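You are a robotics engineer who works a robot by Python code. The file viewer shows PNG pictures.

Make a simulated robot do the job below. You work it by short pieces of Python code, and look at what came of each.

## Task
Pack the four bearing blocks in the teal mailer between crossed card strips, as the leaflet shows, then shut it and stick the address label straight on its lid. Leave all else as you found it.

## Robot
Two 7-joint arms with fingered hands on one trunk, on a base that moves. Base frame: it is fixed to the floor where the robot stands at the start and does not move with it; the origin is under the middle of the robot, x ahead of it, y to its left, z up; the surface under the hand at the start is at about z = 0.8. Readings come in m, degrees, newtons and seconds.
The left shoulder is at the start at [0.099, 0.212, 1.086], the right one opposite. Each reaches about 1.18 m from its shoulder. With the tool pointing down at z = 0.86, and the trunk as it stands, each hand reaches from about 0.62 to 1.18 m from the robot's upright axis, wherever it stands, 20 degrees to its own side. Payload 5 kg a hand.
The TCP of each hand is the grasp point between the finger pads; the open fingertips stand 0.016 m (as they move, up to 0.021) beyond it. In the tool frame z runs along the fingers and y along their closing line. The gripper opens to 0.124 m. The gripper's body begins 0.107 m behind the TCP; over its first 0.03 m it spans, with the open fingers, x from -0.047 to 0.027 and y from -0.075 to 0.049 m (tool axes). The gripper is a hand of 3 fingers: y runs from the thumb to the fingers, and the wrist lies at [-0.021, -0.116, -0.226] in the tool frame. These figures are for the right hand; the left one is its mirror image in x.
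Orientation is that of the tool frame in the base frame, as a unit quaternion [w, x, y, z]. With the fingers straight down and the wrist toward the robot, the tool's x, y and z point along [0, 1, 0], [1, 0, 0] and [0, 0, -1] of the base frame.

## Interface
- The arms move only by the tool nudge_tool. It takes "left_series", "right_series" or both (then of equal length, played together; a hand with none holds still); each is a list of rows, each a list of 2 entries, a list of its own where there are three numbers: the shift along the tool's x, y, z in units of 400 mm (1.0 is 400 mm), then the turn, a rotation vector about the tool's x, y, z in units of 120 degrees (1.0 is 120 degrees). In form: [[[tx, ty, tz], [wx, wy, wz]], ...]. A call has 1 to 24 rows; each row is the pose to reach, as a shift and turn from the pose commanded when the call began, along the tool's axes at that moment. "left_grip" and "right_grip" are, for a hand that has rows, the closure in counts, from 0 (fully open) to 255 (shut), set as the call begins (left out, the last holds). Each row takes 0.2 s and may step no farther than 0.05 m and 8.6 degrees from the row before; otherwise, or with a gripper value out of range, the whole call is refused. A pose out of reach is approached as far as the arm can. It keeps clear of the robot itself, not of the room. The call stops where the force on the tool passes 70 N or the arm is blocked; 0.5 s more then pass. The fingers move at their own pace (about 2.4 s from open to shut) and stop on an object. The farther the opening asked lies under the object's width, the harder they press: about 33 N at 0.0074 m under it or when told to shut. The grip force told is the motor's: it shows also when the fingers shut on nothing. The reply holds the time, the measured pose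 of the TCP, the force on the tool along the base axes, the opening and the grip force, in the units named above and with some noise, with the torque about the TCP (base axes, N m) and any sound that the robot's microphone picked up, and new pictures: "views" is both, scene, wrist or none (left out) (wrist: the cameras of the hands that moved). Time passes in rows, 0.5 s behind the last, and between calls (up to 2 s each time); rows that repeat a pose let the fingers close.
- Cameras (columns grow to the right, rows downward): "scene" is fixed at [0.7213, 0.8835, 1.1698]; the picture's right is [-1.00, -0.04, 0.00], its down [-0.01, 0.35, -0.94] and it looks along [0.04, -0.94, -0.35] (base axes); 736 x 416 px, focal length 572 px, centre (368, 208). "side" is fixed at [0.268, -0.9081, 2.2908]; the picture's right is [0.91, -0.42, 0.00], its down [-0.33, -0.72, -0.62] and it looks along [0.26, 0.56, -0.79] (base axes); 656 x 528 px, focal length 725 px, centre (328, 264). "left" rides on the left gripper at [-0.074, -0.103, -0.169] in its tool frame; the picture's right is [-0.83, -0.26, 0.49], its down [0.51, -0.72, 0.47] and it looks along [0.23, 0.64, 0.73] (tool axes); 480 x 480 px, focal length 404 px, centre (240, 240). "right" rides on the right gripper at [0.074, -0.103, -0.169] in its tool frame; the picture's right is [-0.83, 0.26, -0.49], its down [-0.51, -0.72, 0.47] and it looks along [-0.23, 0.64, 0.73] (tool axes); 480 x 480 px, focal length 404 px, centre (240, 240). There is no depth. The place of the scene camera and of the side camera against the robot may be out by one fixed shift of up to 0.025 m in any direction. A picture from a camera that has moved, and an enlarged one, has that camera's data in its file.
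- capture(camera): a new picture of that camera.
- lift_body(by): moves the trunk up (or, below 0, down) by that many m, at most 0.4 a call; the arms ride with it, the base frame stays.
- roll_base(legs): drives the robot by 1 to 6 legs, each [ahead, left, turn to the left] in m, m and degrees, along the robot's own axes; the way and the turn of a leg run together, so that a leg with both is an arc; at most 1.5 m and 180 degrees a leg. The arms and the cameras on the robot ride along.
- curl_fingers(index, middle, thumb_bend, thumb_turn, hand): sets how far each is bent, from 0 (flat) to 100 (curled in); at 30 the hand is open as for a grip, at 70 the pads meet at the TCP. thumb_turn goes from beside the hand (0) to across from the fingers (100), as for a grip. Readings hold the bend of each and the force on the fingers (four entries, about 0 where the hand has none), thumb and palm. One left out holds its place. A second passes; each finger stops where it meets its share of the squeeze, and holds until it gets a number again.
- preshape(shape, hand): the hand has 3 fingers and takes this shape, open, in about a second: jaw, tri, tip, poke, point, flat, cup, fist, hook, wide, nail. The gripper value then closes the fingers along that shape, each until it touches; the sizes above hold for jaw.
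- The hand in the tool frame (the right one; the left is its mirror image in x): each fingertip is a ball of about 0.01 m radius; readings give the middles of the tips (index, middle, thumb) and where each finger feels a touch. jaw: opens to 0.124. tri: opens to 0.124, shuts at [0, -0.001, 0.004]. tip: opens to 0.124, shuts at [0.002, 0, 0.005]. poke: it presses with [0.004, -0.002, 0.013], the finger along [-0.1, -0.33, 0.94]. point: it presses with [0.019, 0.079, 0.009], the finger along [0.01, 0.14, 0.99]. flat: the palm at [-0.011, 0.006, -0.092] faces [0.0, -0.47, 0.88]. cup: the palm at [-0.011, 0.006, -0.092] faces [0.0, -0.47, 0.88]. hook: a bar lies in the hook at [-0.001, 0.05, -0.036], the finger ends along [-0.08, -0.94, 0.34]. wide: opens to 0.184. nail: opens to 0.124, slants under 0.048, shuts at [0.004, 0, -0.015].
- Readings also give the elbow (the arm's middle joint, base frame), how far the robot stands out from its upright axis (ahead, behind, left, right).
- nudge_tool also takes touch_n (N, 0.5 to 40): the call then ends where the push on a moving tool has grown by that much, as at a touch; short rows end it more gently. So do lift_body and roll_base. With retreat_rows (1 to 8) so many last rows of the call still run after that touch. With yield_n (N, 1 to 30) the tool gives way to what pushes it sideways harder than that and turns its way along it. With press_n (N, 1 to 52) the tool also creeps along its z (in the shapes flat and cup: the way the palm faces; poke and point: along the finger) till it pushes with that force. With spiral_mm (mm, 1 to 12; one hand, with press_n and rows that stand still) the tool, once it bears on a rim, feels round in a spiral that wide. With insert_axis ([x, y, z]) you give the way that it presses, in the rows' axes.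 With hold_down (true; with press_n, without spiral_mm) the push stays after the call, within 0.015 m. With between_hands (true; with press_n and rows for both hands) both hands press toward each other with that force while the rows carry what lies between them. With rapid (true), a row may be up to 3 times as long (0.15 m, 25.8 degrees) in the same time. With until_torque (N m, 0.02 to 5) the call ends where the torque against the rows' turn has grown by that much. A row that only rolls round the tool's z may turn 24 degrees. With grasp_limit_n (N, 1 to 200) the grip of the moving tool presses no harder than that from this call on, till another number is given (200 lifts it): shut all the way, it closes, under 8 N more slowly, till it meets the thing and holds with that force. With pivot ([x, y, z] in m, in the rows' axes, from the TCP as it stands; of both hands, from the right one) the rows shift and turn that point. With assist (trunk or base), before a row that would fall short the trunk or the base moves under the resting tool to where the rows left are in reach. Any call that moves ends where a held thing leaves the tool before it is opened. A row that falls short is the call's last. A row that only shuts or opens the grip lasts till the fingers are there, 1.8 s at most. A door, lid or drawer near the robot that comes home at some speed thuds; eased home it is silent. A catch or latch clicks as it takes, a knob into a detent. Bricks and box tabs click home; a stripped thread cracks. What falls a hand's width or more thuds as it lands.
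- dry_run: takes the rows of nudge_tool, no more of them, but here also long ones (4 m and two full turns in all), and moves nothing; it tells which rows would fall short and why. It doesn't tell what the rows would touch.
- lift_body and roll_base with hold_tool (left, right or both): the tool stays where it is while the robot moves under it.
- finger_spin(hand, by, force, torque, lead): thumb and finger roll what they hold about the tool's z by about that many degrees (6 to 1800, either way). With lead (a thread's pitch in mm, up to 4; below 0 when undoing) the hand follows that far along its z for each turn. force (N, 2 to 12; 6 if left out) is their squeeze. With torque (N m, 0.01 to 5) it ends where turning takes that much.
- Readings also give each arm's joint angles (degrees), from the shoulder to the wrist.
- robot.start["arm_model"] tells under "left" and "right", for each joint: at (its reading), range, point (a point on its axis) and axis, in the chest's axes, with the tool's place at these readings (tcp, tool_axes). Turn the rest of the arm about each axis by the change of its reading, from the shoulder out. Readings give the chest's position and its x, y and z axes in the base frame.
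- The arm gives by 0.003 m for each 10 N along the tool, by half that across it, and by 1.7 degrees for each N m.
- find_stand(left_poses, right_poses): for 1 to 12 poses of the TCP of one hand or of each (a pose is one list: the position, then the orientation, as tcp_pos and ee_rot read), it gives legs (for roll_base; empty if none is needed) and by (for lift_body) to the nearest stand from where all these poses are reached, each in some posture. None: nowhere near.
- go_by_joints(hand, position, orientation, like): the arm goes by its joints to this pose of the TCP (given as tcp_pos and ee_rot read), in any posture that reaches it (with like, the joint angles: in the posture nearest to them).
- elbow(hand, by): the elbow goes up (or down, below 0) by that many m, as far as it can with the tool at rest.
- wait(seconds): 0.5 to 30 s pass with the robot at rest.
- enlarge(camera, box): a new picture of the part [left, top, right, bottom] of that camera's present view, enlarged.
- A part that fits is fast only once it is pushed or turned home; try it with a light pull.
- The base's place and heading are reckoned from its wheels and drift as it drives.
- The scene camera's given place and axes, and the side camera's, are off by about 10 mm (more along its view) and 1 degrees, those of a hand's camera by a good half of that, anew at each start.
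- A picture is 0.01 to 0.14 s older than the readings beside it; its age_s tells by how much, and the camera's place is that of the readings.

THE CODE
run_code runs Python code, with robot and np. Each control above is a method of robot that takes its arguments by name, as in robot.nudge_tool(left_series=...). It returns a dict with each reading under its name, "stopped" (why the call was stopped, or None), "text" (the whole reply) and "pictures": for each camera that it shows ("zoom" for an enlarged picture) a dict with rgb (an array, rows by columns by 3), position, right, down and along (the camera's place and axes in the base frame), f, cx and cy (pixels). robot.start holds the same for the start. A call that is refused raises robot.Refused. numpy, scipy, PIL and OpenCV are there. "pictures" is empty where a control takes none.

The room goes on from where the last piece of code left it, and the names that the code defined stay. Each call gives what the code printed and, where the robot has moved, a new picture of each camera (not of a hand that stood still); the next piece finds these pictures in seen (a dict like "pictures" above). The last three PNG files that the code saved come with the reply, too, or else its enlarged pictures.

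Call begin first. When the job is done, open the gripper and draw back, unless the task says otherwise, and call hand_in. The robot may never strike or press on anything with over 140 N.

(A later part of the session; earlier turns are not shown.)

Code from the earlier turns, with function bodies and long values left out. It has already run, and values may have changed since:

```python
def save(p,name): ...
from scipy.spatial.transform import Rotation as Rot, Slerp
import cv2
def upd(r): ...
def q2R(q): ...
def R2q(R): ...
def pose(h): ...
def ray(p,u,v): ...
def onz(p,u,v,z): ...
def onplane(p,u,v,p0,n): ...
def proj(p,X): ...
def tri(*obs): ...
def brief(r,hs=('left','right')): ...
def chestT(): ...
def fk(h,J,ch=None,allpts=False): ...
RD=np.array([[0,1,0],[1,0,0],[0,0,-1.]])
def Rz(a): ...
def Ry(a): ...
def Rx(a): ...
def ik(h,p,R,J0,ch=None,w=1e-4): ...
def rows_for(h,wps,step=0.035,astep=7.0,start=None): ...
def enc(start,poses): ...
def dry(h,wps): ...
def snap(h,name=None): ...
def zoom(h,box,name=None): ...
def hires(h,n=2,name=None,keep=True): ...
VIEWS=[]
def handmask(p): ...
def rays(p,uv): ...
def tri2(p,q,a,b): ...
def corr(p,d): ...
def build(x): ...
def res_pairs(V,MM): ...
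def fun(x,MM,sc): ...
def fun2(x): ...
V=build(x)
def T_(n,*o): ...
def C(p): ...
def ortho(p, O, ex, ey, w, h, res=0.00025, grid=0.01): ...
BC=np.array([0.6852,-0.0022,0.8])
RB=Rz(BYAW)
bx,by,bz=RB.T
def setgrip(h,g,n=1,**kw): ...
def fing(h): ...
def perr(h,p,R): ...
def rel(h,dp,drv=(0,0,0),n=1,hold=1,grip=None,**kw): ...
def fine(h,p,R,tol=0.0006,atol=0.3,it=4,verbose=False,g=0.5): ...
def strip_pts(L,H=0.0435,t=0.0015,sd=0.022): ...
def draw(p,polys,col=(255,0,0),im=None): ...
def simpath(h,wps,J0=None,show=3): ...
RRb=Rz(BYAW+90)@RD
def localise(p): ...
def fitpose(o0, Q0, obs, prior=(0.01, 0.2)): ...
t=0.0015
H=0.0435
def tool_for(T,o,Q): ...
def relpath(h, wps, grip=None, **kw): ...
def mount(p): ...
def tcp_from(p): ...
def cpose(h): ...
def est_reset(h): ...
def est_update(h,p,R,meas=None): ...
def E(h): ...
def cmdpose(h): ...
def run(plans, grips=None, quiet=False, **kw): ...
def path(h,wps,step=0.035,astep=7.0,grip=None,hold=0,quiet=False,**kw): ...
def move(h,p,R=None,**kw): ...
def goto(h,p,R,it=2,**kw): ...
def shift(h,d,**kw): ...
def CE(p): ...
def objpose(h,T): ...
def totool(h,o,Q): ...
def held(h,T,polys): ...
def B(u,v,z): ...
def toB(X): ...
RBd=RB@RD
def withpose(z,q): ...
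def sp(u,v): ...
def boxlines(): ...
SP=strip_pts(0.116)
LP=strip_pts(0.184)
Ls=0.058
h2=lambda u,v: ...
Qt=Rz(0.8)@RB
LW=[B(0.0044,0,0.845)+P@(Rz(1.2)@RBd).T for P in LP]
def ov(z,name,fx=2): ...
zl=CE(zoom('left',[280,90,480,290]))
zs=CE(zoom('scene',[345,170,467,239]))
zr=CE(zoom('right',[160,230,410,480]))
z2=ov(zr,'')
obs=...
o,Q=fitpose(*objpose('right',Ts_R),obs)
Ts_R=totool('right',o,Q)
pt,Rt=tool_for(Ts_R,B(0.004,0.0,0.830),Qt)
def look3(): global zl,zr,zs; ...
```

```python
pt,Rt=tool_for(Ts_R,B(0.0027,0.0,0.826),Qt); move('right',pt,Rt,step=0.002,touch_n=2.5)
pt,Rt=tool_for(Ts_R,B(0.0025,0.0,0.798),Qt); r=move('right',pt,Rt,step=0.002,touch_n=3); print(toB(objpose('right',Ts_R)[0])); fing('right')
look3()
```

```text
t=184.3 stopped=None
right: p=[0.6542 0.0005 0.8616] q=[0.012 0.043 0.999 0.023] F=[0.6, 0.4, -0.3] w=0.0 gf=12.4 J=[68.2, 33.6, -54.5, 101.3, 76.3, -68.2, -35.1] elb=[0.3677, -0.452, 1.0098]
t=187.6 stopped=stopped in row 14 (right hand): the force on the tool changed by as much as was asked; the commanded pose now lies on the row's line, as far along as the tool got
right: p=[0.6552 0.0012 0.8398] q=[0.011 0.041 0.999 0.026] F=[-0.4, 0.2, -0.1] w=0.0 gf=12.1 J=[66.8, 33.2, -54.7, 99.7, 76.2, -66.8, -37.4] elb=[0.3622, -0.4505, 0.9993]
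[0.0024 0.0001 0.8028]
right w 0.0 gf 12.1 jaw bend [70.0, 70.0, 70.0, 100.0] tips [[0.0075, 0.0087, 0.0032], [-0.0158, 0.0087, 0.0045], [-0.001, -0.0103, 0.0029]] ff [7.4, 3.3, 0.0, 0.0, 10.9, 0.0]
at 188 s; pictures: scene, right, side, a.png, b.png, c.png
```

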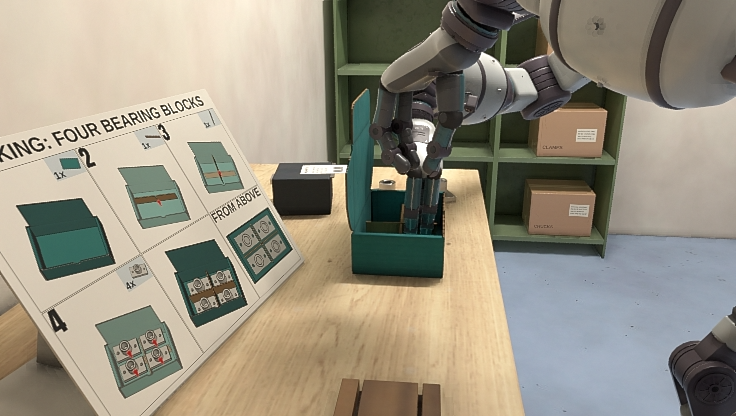

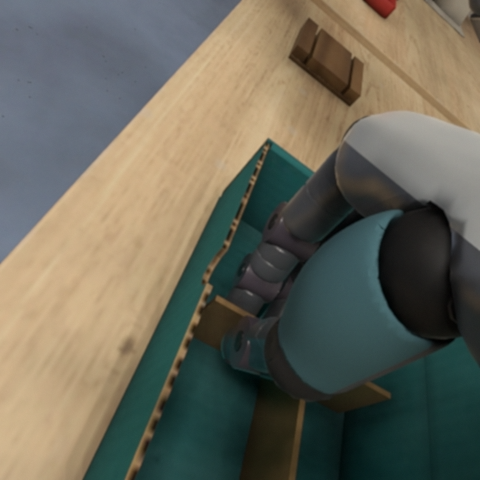

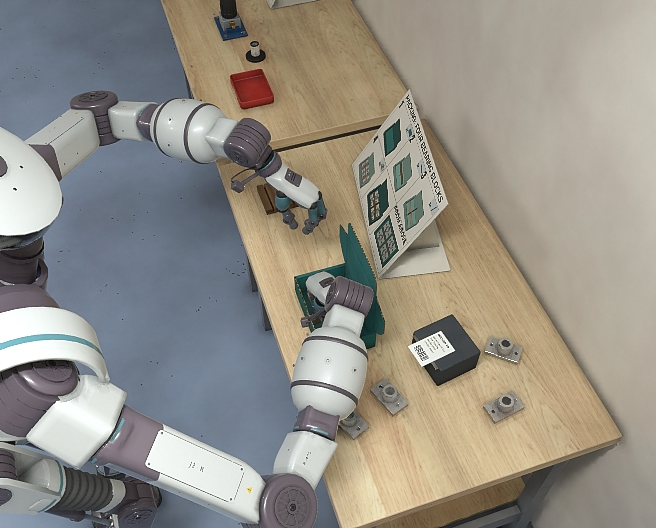

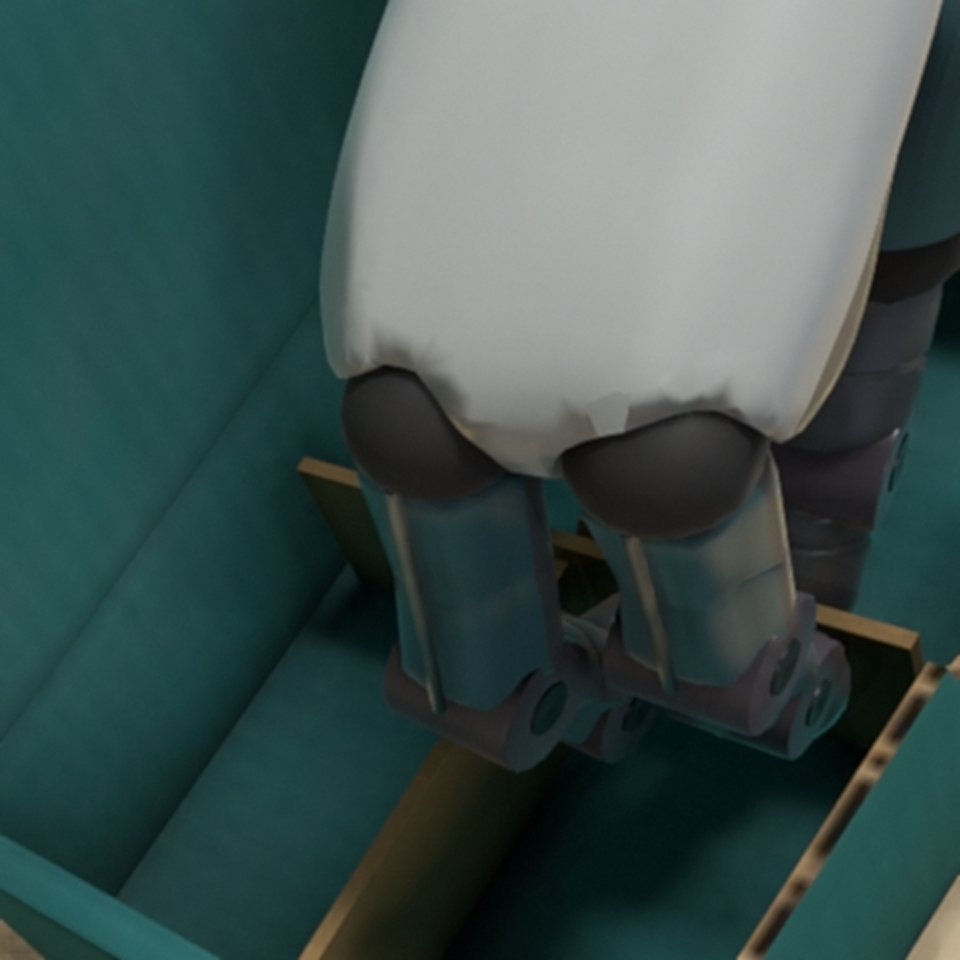

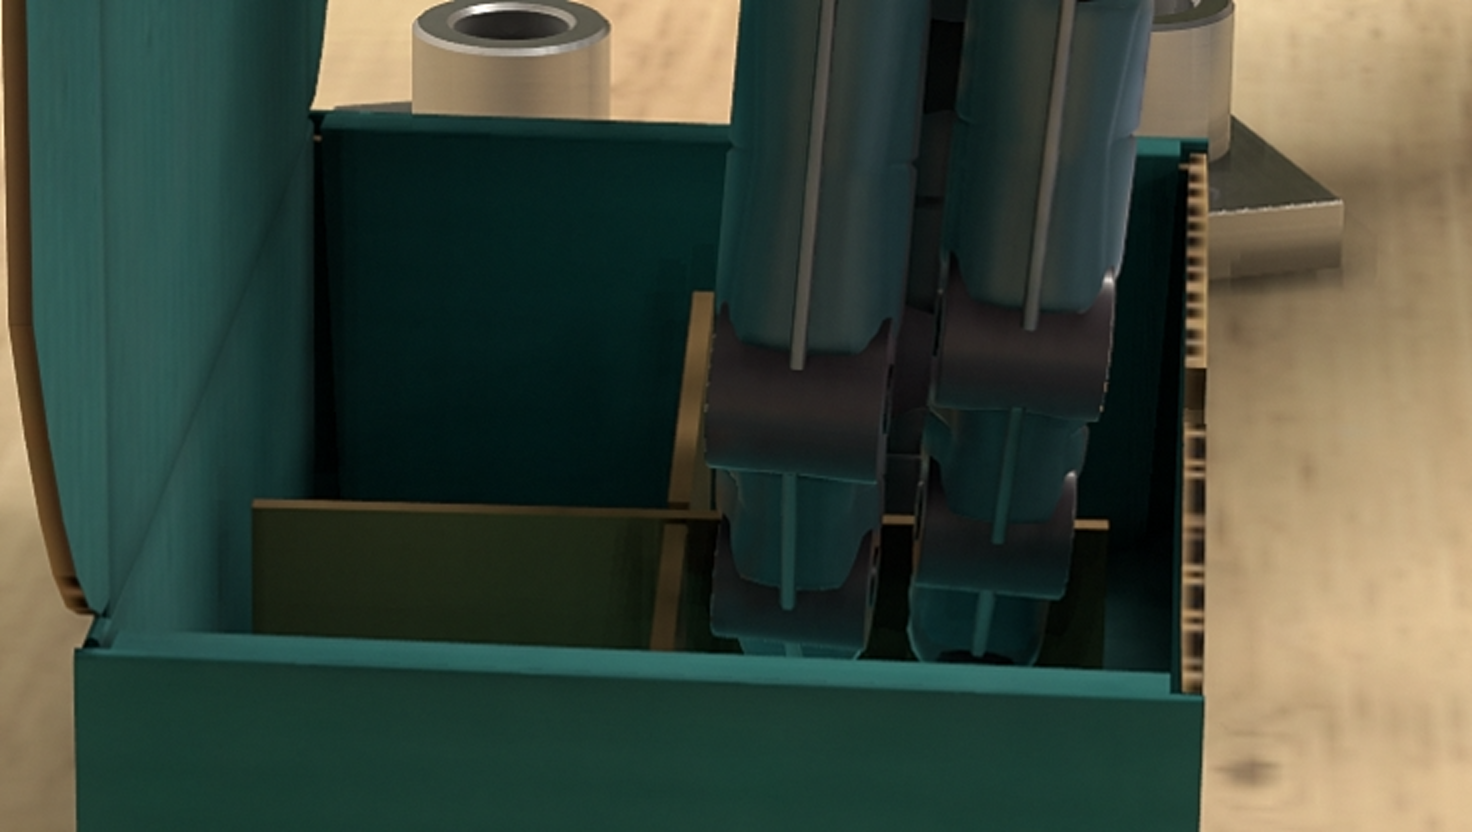

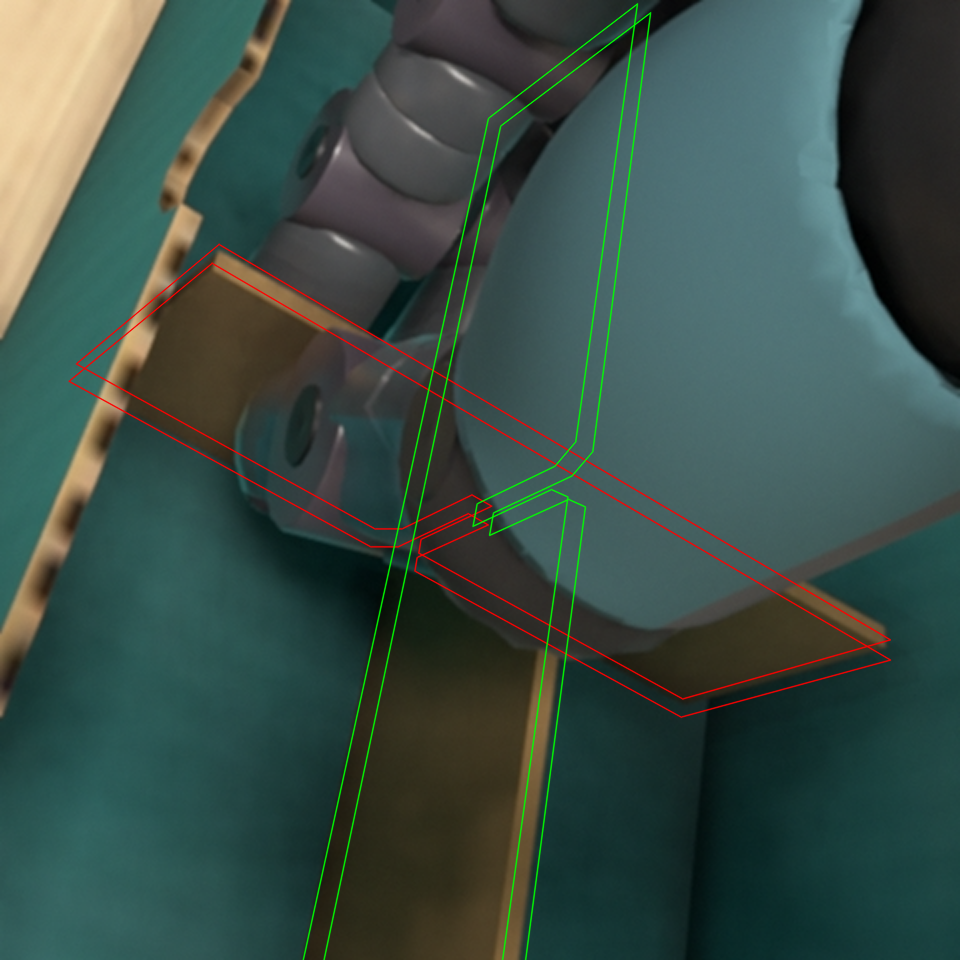

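```python
setgrip('right',225); fing('right')
shift('right',[0,0,0.05],step=0.008,quiet=True)
move('left',[0.68,0.30,1.08],Rz(-20)@RD,quiet=True)
path('right',[(B(-0.035,-0.01,0.96),RRb),(B(0.0,-0.12,1.02),Rz(60)@RD)],grip=150)
goto('right',B(-0.015,-0.115,1.00),Rz(58)@RD,grip=0)
zr=CE(hires('right',2,keep=False)); q=localise(zr)
save(ortho(q,BC+[0,0,0.0455],-by,bx,0.25,0.17),'a.png'); save(ortho(q,BC+[0,0,0.066],-by,bx,0.25,0.17),'b.png')
```

```text
right w 0.015 gf 0.0 jaw bend [66.0, 66.0, 65.0, 100.0] tips [[0.0079, 0.0164, 0.0036], [-0.0153, 0.016, 0.0043], [-0.0001, -0.018, 0.0029]] ff [0.0, 0.1, 0.1, 0.0, 0.0, 0.0]
t=194.2 stopped=None
right: p=[ 0.6729 -0.1218  1.0204] q=[0.001 0.259 0.966 0.001] F=[-0.2, 0.3, -0.7] w=0.0502 gf=0.1 J=[74.6, 45.8, -45.2, 111.9, 75.3, -75.7, -7.7] elb=[0.3492, -0.5374, 1.0888]
t=194.8 stopped=None
right: p=[ 0.6575 -0.1147  0.999 ] q=[0.001 0.275 0.962 0.   ] F=[-1.1, 0.4, 0.2] w=0.0699 gf=0.2 J=[72.3, 46.3, -45.9, 114.6, 72.0, -74.3, -4.4] elb=[0.3395, -0.543, 1.0778]
n 527 inl 417 tcp true-read mm [-0.8995  0.2569 -0.2454] rot deg [-0.0389  0.0224  0.1728]
at 196 s; pictures: scene, right, left, side, a.png, b.png
```

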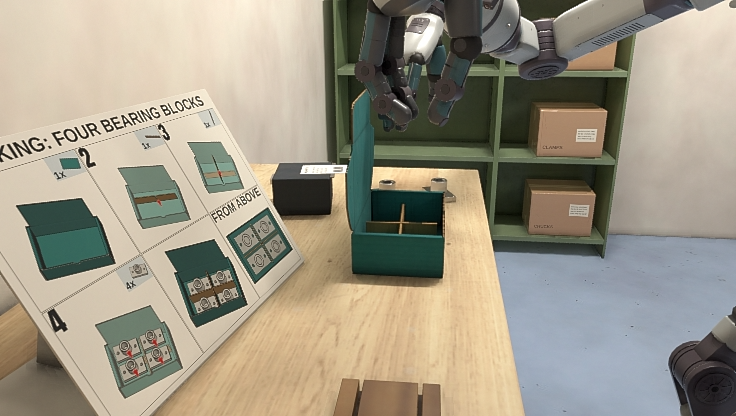

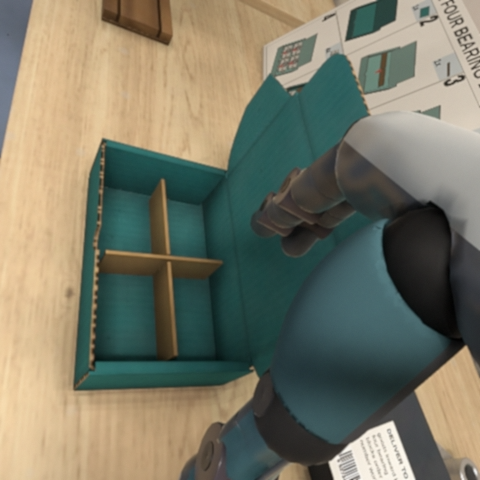

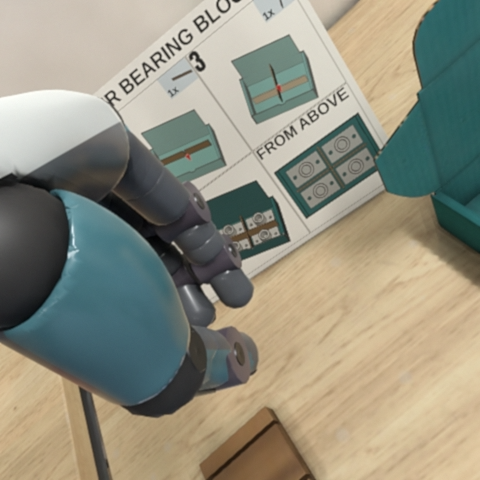

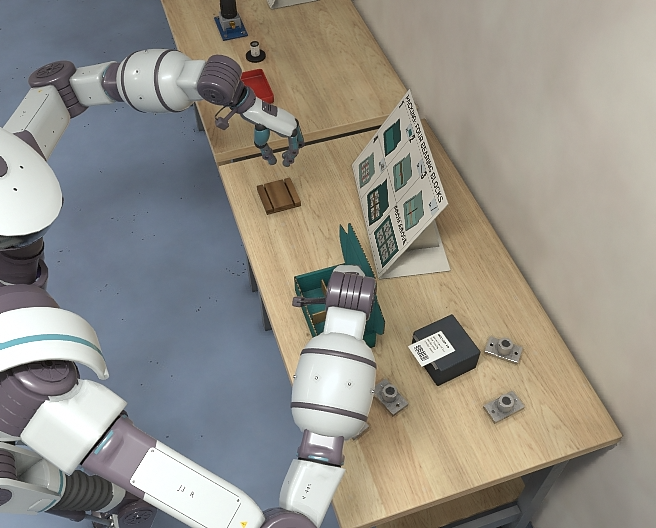

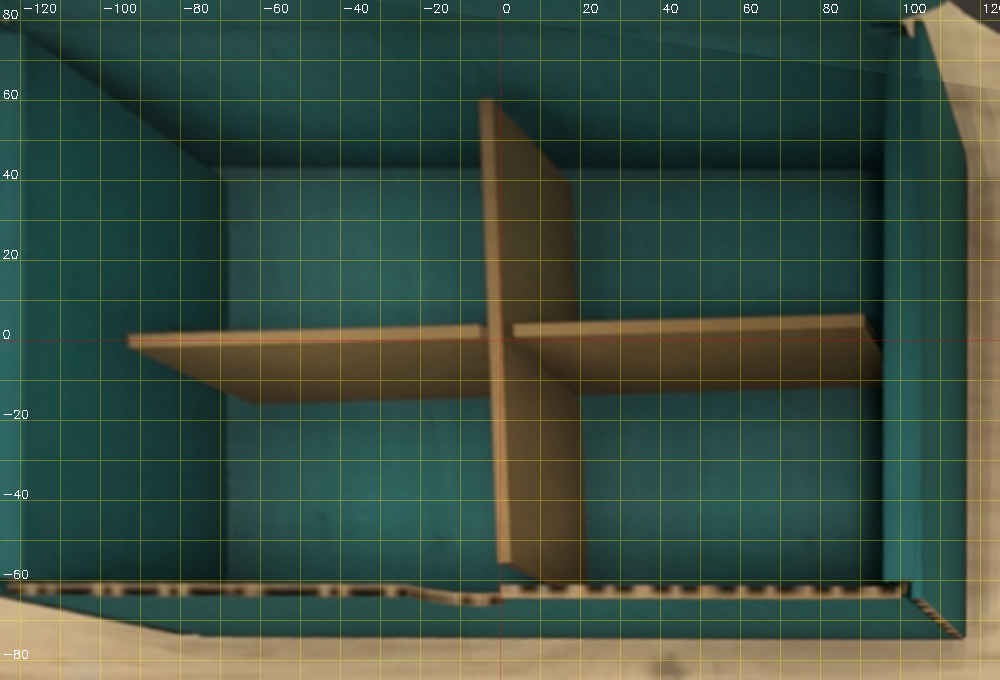

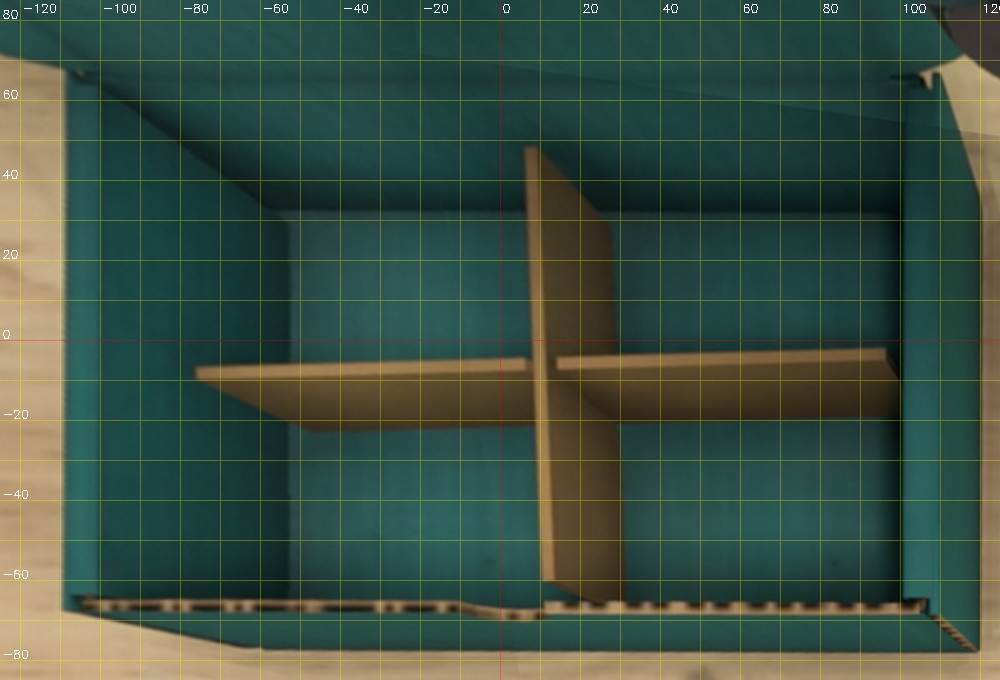

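```python
sc=CE(VIEWS[14])
pp=np.array([0.70,0.36,0.99]); xa=sc['position']-(pp+[0,0,0.03]); xa/=np.linalg.norm(xa); ya=np.cross([0,0,-1],xa); ya/=np.linalg.norm(ya); Rp=np.array([xa,ya,np.cross(xa,ya)]).T
goto('left',pp,Rp,quiet=True)
def profile(h='left',w=0.2,hh=0.16):
    p,R=E(h); c=proj(sc,p-R[:,2]*0.05); z=CE(zoom('scene',[c[0]-150,max(0,c[1]-100),c[0]+150,c[1]+100]))
    return ortho(z,p,R[:,1],-R[:,2],w,0.24,0.0003)[:470]
ims=[]
for g in(193,175):
    setgrip('left',g); fing('left'); ims.append(profile())
save(np.hstack(ims),'a.png')
BL={'A':[0.7075,-0.2550],'B':None,'C':[1.0125,-0.2585],'D':[0.9312,-0.3858]}
BL['B']=onz(V[10],105,573,0.838)[:2]; print(BL['B'])
ims=[ortho(V[i],[*BL[k],0.811],[0,-1,0],[1,0,0],0.11,0.11,0.00022) for k,i in(('A',12),('B',10),('C',11),('D',11))]
save(np.vstack([np.hstack(ims[:2]),np.hstack(ims[2:])]),'b.png')
```

```text
left w 0.0289 gf 0.0 jaw bend [61.0, 61.0, 61.0, 100.0] tips [[-0.0094, 0.0233, 0.005], [0.0158, 0.0242, 0.0036], [0.0017, -0.0268, 0.0028]] ff [0.1, 0.1, 0.1, 0.1, 0.0, 0.0]
Traceback (most recent call last):
  File "code50", line 10, in <module>
    setgrip('left',g); fing('left'); ims.append(profile())
                                                ~~~~~~~^^
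  File "code50", line 6, in profile
    p,R=E(h); c=proj(sc,p-R[:,2]*0.05); z=CE(zoom('scene',[c[0]-150,max(0,c[1]-100),c[0]+150,c[1]+100]))
                                             ~~~~^^^^^^^^^^^^^^^^^^^^^^^^^^^^^^^^^^^^^^^^^^^^^^^^^^^^^^
  File "code8", line 10, in zoom
    r=robot.enlarge(camera=h,box=[int(b) for b in box]); p=dict(r['pictures']['zoom']); p['cam']=h
Refused: 962 is not a number from 0 to 736
at 202 s; pictures: scene, left, side
```

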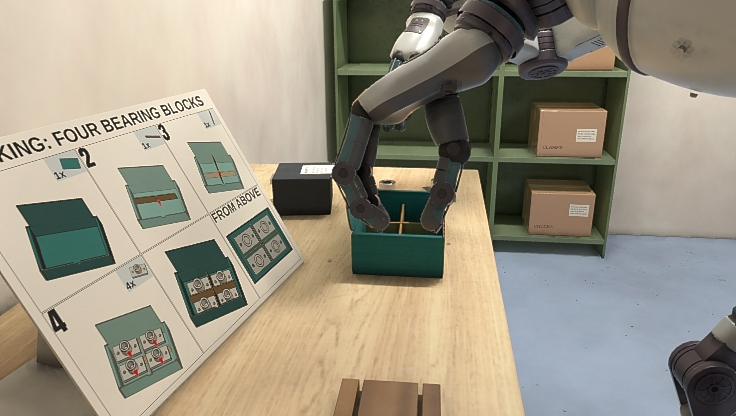

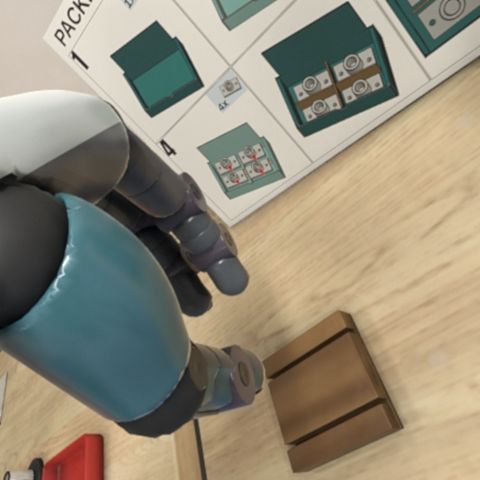

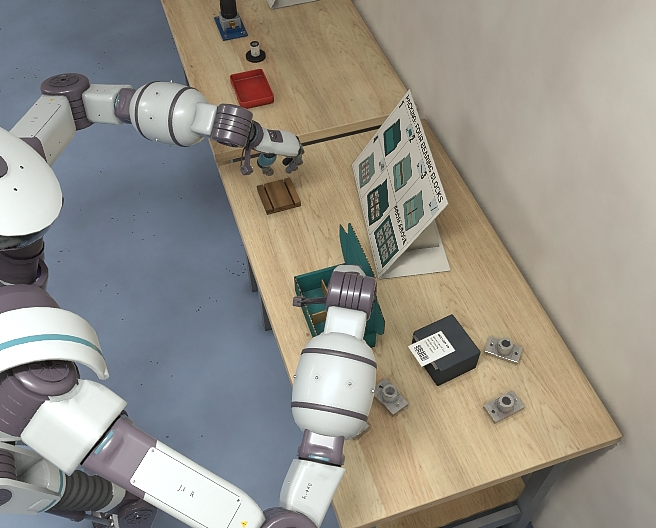

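```python
SC1=CE(snap('scene')); SD1=CE(snap('side'))
def profile(h='left',w=0.2):
    p,R=E(h); c=proj(SC1,p-R[:,2]*0.05); z=CE(zoom('scene',[c[0]-150,max(0,c[1]-100),c[0]+150,c[1]+100]))
    return ortho(z,p,R[:,1],-R[:,2],w,0.24,0.0003)[:500]
ims=[]
for g in(193,175):
    setgrip('left',g); fing('left'); ims.append(profile())
save(np.hstack(ims),'a.png')
BL={'A':[0.7075,-0.2550],'B':None,'C':[1.0125,-0.2585],'D':[0.9312,-0.3858]}
BL['B']=onz(V[10],105,573,0.838)[:2]; print(BL['B'])
ims=[ortho(V[i],[*BL[k],0.811],[0,-1,0],[1,0,0],0.11,0.11,0.00022) for k,i in(('A',12),('B',10),('C',11),('D',11))]
save(np.vstack([np.hstack(ims[:2]),np.hstack(ims[2:])]),'b.png')
```

```text
left w 0.0292 gf 0.0 jaw bend [61.0, 61.0, 61.0, 100.0] tips [[-0.0094, 0.0233, 0.005], [0.0158, 0.0242, 0.0036], [0.0017, -0.0268, 0.0028]] ff [0.0, 0.1, 0.1, 0.1, 0.0, 0.1]
left w 0.0387 gf 0.1 jaw bend [57.0, 58.0, 57.0, 100.0] tips [[-0.0087, 0.0285, 0.005], [0.0158, 0.0286, 0.0043], [-0.0004, -0.0303, 0.003]] ff [0.1, 0.0, 0.1, 0.0, 0.0, 0.0]
[ 0.5991 -0.2685]
at 205 s; pictures: scene, left, side, a.png, b.png
```

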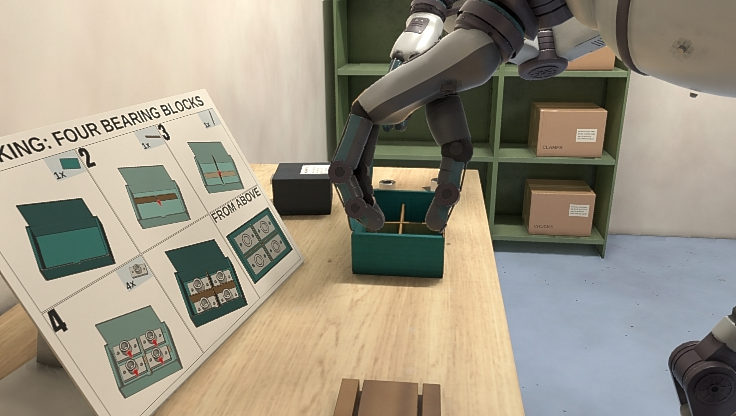

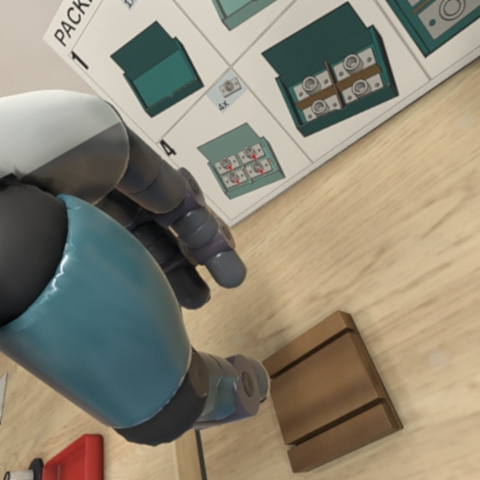

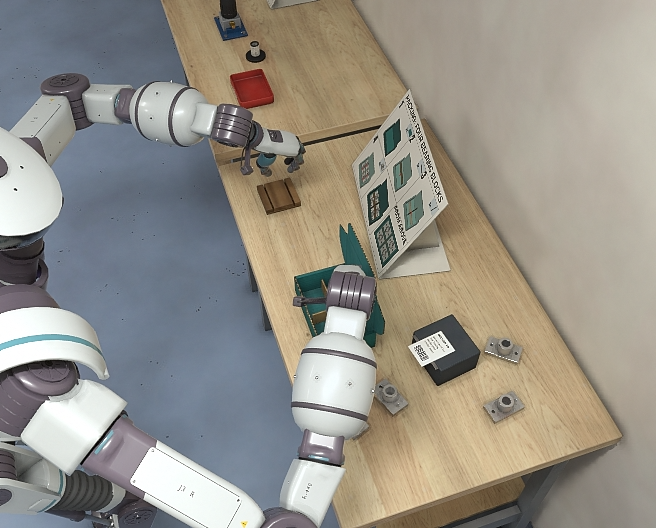

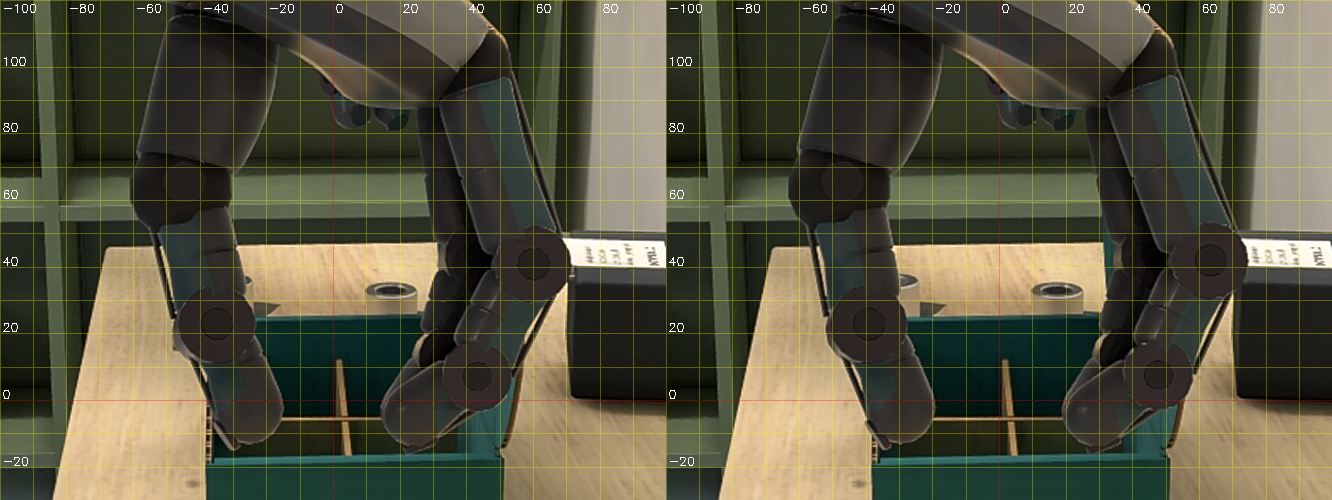

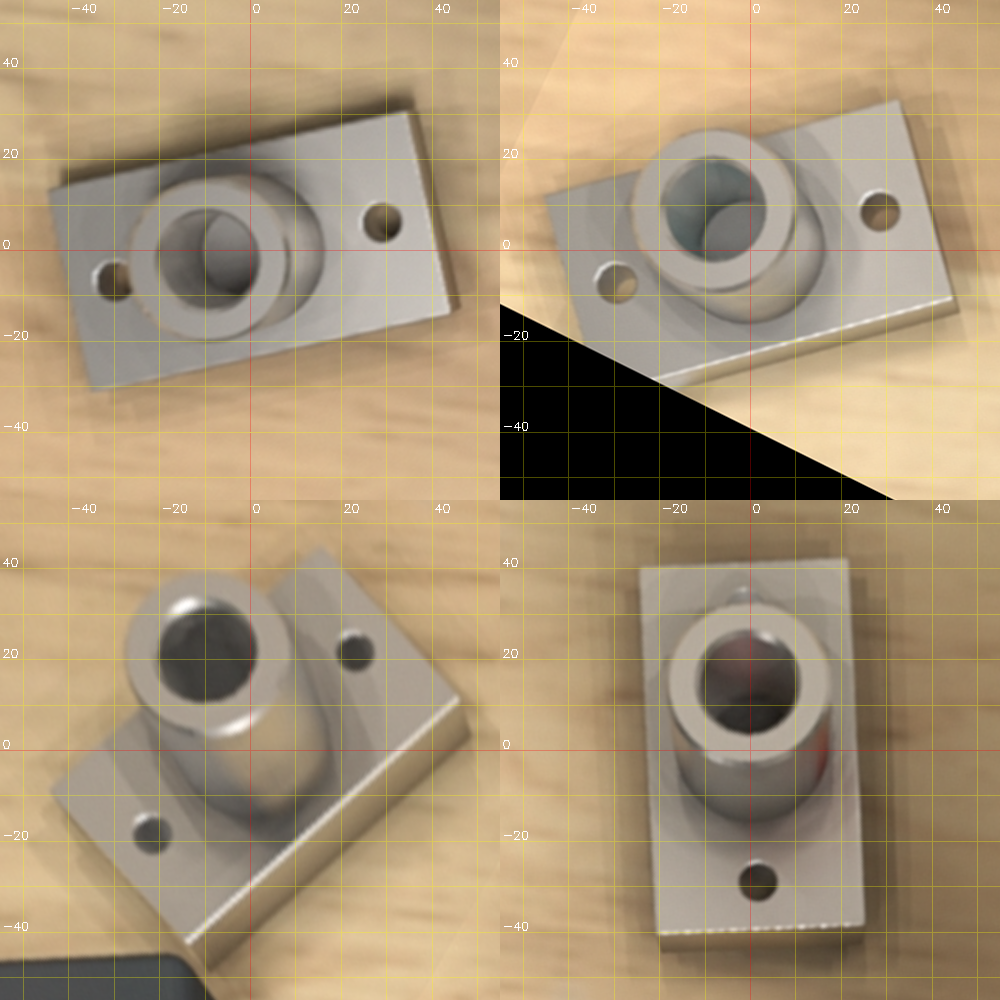

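```python
ims=[]
for shp in('tip','tri','nail','wide'):
    upd(robot.preshape(shape=shp,hand='left')); setgrip('left',190 if shp!='wide' else 212); fing('left'); ims.append(profile())
save(np.vstack([np.hstack(ims[:2]),np.hstack(ims[2:])]),'a.png')
ims=[]
for shp in('poke','point','hook','flat'):
    upd(robot.preshape(shape=shp,hand='left')); fing('left'); ims.append(profile())
save(np.vstack([np.hstack(ims[:2]),np.hstack(ims[2:])]),'b.png')
upd(robot.preshape(shape='jaw',hand='left'))
```

```text
left w 0.032 gf 0.0 tip bend [60.0, 93.0, 60.0, 100.0] tips [[-0.0018, 0.024, 0.0049], [0.0128, -0.0038, -0.0575], [-0.0001, -0.0259, 0.0027]] ff [0.0, 0.0, 0.0, 0.0, 0.0, 0.1]
left w 0.0317 gf 0.1 tri bend [59.0, 60.0, 60.0, 100.0] tips [[-0.012, 0.0268, 0.0054], [0.0126, 0.0255, 0.0048], [0.0006, -0.0269, 0.0037]] ff [0.1, 0.0, 0.0, 0.0, 0.1, 0.0]
left w 0.0323 gf 0.1 nail bend [71.0, 93.0, 50.0, 100.0] tips [[-0.0035, 0.0264, -0.0154], [0.0129, -0.0044, -0.0569], [-0.0029, -0.027, -0.018]] ff [0.0, 0.1, 0.2, 0.0, 0.0, 0.0]
left w 0.0282 gf 0.1 wide bend [64.0, 62.0, 62.0, 100.0] tips [[-0.0079, 0.0207, 0.0035], [0.015, 0.0229, 0.004], [-0.0014, -0.0186, 0.0026]] ff [0.0, 0.0, 0.0, 0.0, 0.0, 0.1]
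left w 0.0 gf 0.0 poke bend [67.0, 90.0, 100.0, 94.0] tips [[-0.0046, 0.0091, 0.0059], [0.0128, -0.005, -0.0505], [-0.014, 0.0002, -0.0464]] ff [0.0, 0.1, 0.0, 0.1, 0.1, 0.0]
left w 0.0 gf 0.1 point bend [28.0, 96.0, 100.0, 64.0] tips [[-0.0198, 0.079, -0.0011], [0.0142, -0.0102, -0.0632], [-0.0243, 0.0407, -0.0331]] ff [0.1, 0.0, 0.0, 0.0, 0.0, 0.0]
left w 0.04 gf 0.0 hook bend [56.0, 49.0, 77.0, 13.0] tips [[-0.0117, 0.0445, -0.0175], [0.0148, 0.0495, -0.0102], [-0.0617, 0.06, -0.0531]] ff [0.1, 0.0, 0.0, 0.1, 0.1, 0.0]
left w 0.119 gf 0.0 flat bend [1.0, 3.0, 33.0, 5.0] tips [[-0.0157, 0.1172, -0.0282], [0.0143, 0.1263, -0.018], [-0.0533, 0.0689, -0.0577]] ff [0.1, 0.0, 0.1, 0.0, 0.1, 0.0]
at 230 s; pictures: scene, left, side, a.png, b.png
```

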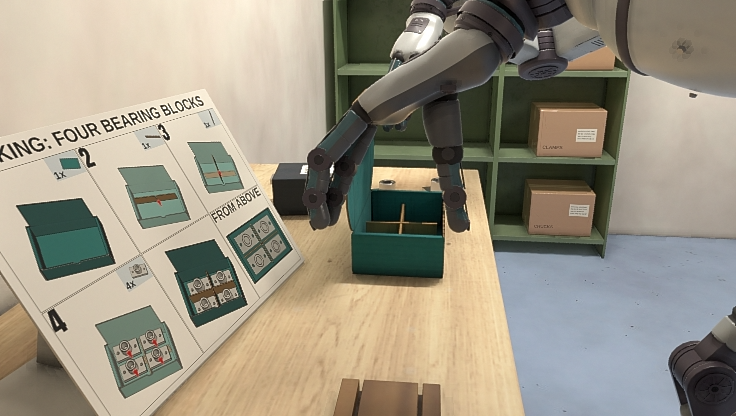

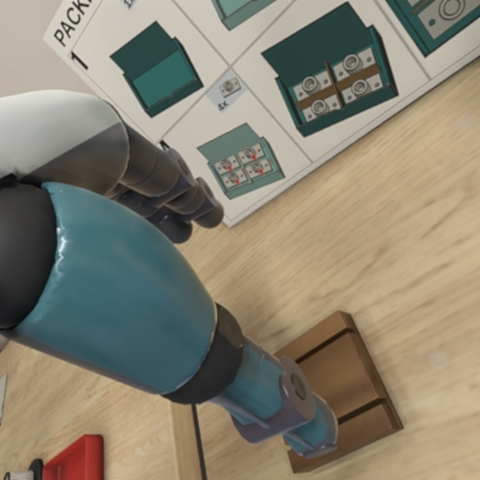

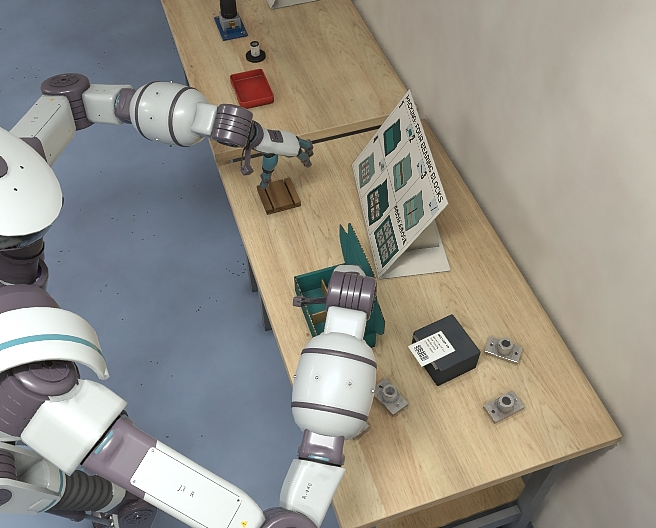

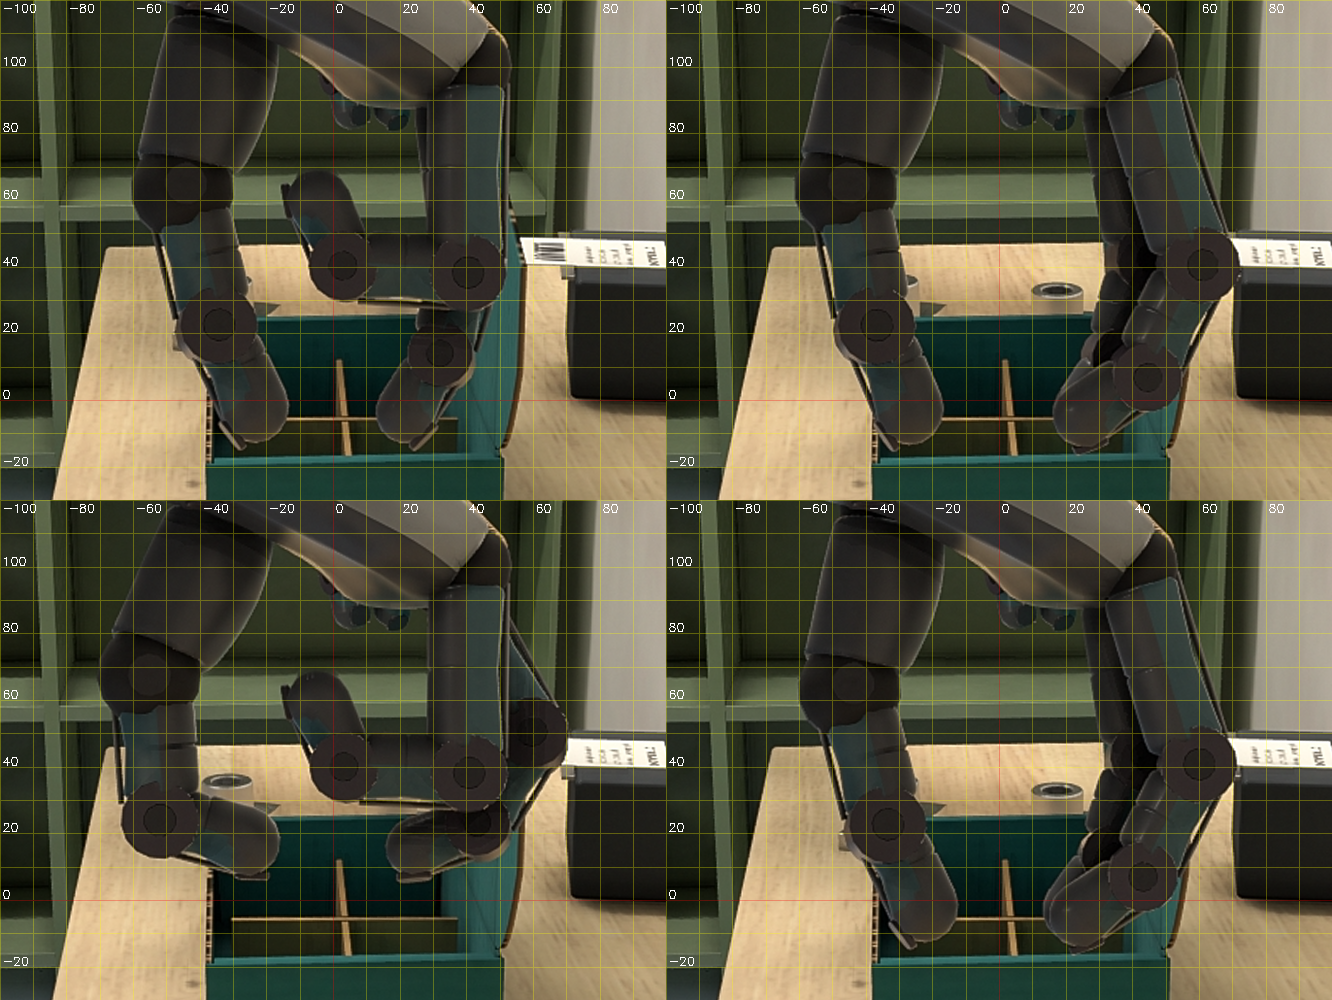

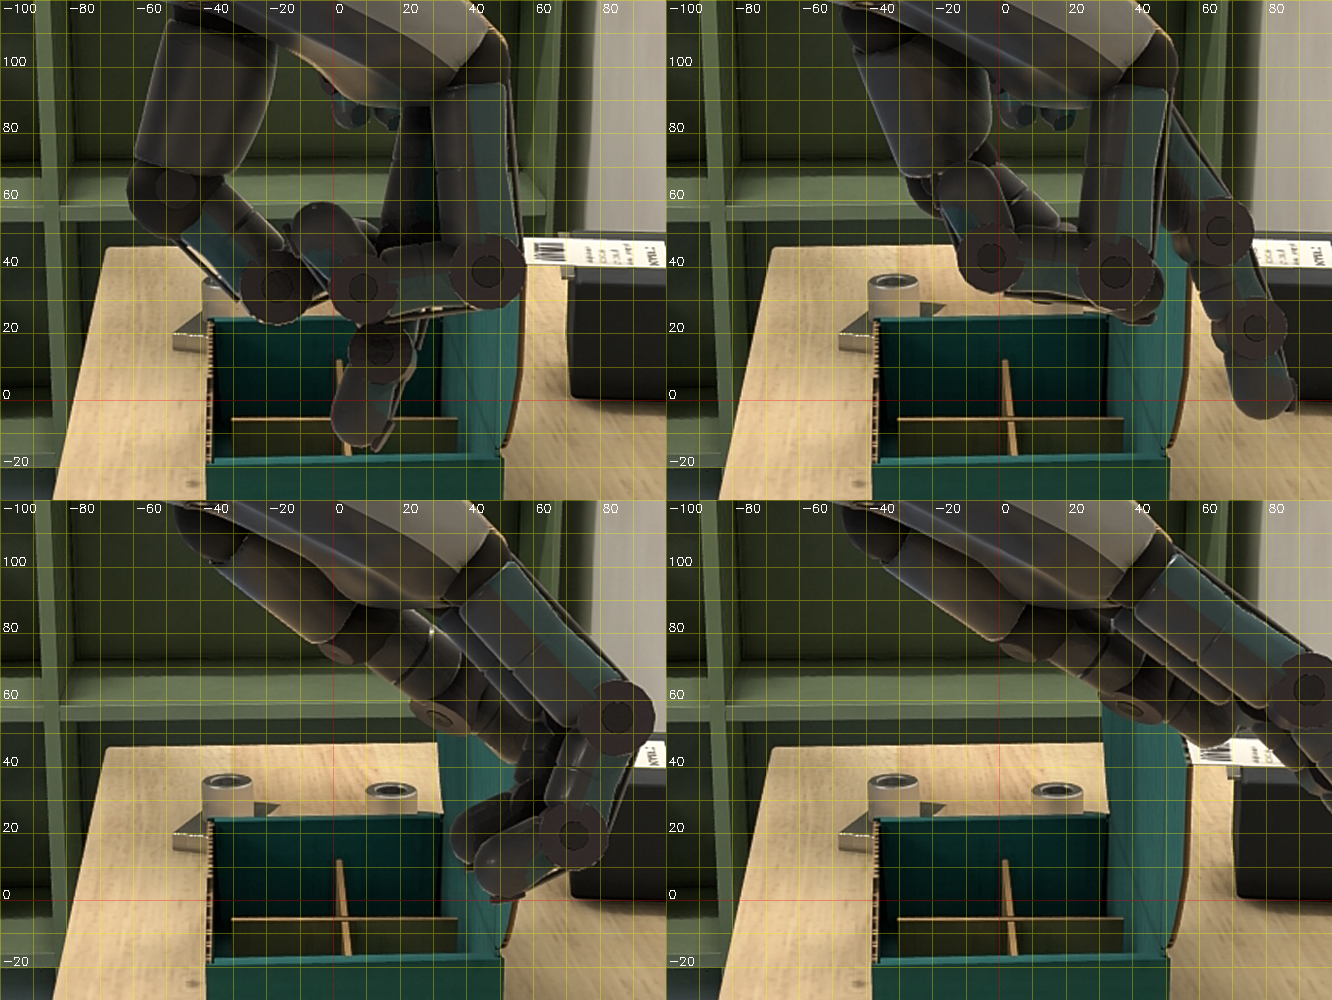

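```python
move('left',[0.68,0.32,1.10],Rz(-20)@RD,quiet=True)
BLK={'A':([0.7073,-0.2548],12.5),'B':([0.5997,-0.2682],15.4),'C':([1.0138,-0.2593],42.1),'D':([0.9321,-0.3862],-87.4)}
PIN=np.array([0.001,-0.001,0.004])
def Rblk(psi,tilt=15): return Rz(psi)@Ry(-tilt)@Rz(90)@RD
def block_polys():
    a,b=0.023,0.0405; out=[]
    for z in(0,0.011): out.append(np.array([[a,b,z],[-a,b,z],[-a,-b,z],[a,-b,z],[a,b,z]]))
    th=np.linspace(0,2*np.pi,33); out.append(np.c_[0.0165*np.cos(th),0.0165*np.sin(th),0*th+0.038]); return out
BP=block_polys()
def bworld(c,psi,z=0.8): return [np.array([c[0],c[1],z])+P@Rz(psi).T for P in BP]
move('right',[0.66,-0.24,1.02],Rz(80)@RD,quiet=True)
upd(robot.preshape(shape='tip',hand='right'))
c,psi=BLK['A']; Rg=Rblk(psi); pg=np.array([*c,0.8295])-Rg@PIN
goto('right',pg+[0,0,0.05],Rg,grip=150); fing('right')
zr=CE(zoom('right',[60,220,320,480])); z2=ov(zr,''); save(draw(z2,bworld(c,psi)),'a.png')
```

```text
t=237.4 stopped=None
right: p=[ 0.7044 -0.2533  0.8833] q=[ 0.128 -0.109  0.986  0.012] F=[0.2, 0.5, 0.5] w=0.0529 gf=0.5 J=[64.8, 50.1, -42.5, 94.2, 93.8, -75.2, -79.9] elb=[0.2958, -0.5648, 1.0645]
right w 0.0498 gf 0.1 tip bend [52.0, 93.0, 54.0, 100.0] tips [[0.0, 0.0354, 0.0049], [-0.0121, -0.0041, -0.0578], [0.0002, -0.0359, 0.0042]] ff [0.0, 0.0, 0.0, 0.0, 0.0, 0.0]
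at 239 s; pictures: scene, right, left, side, a.png
```

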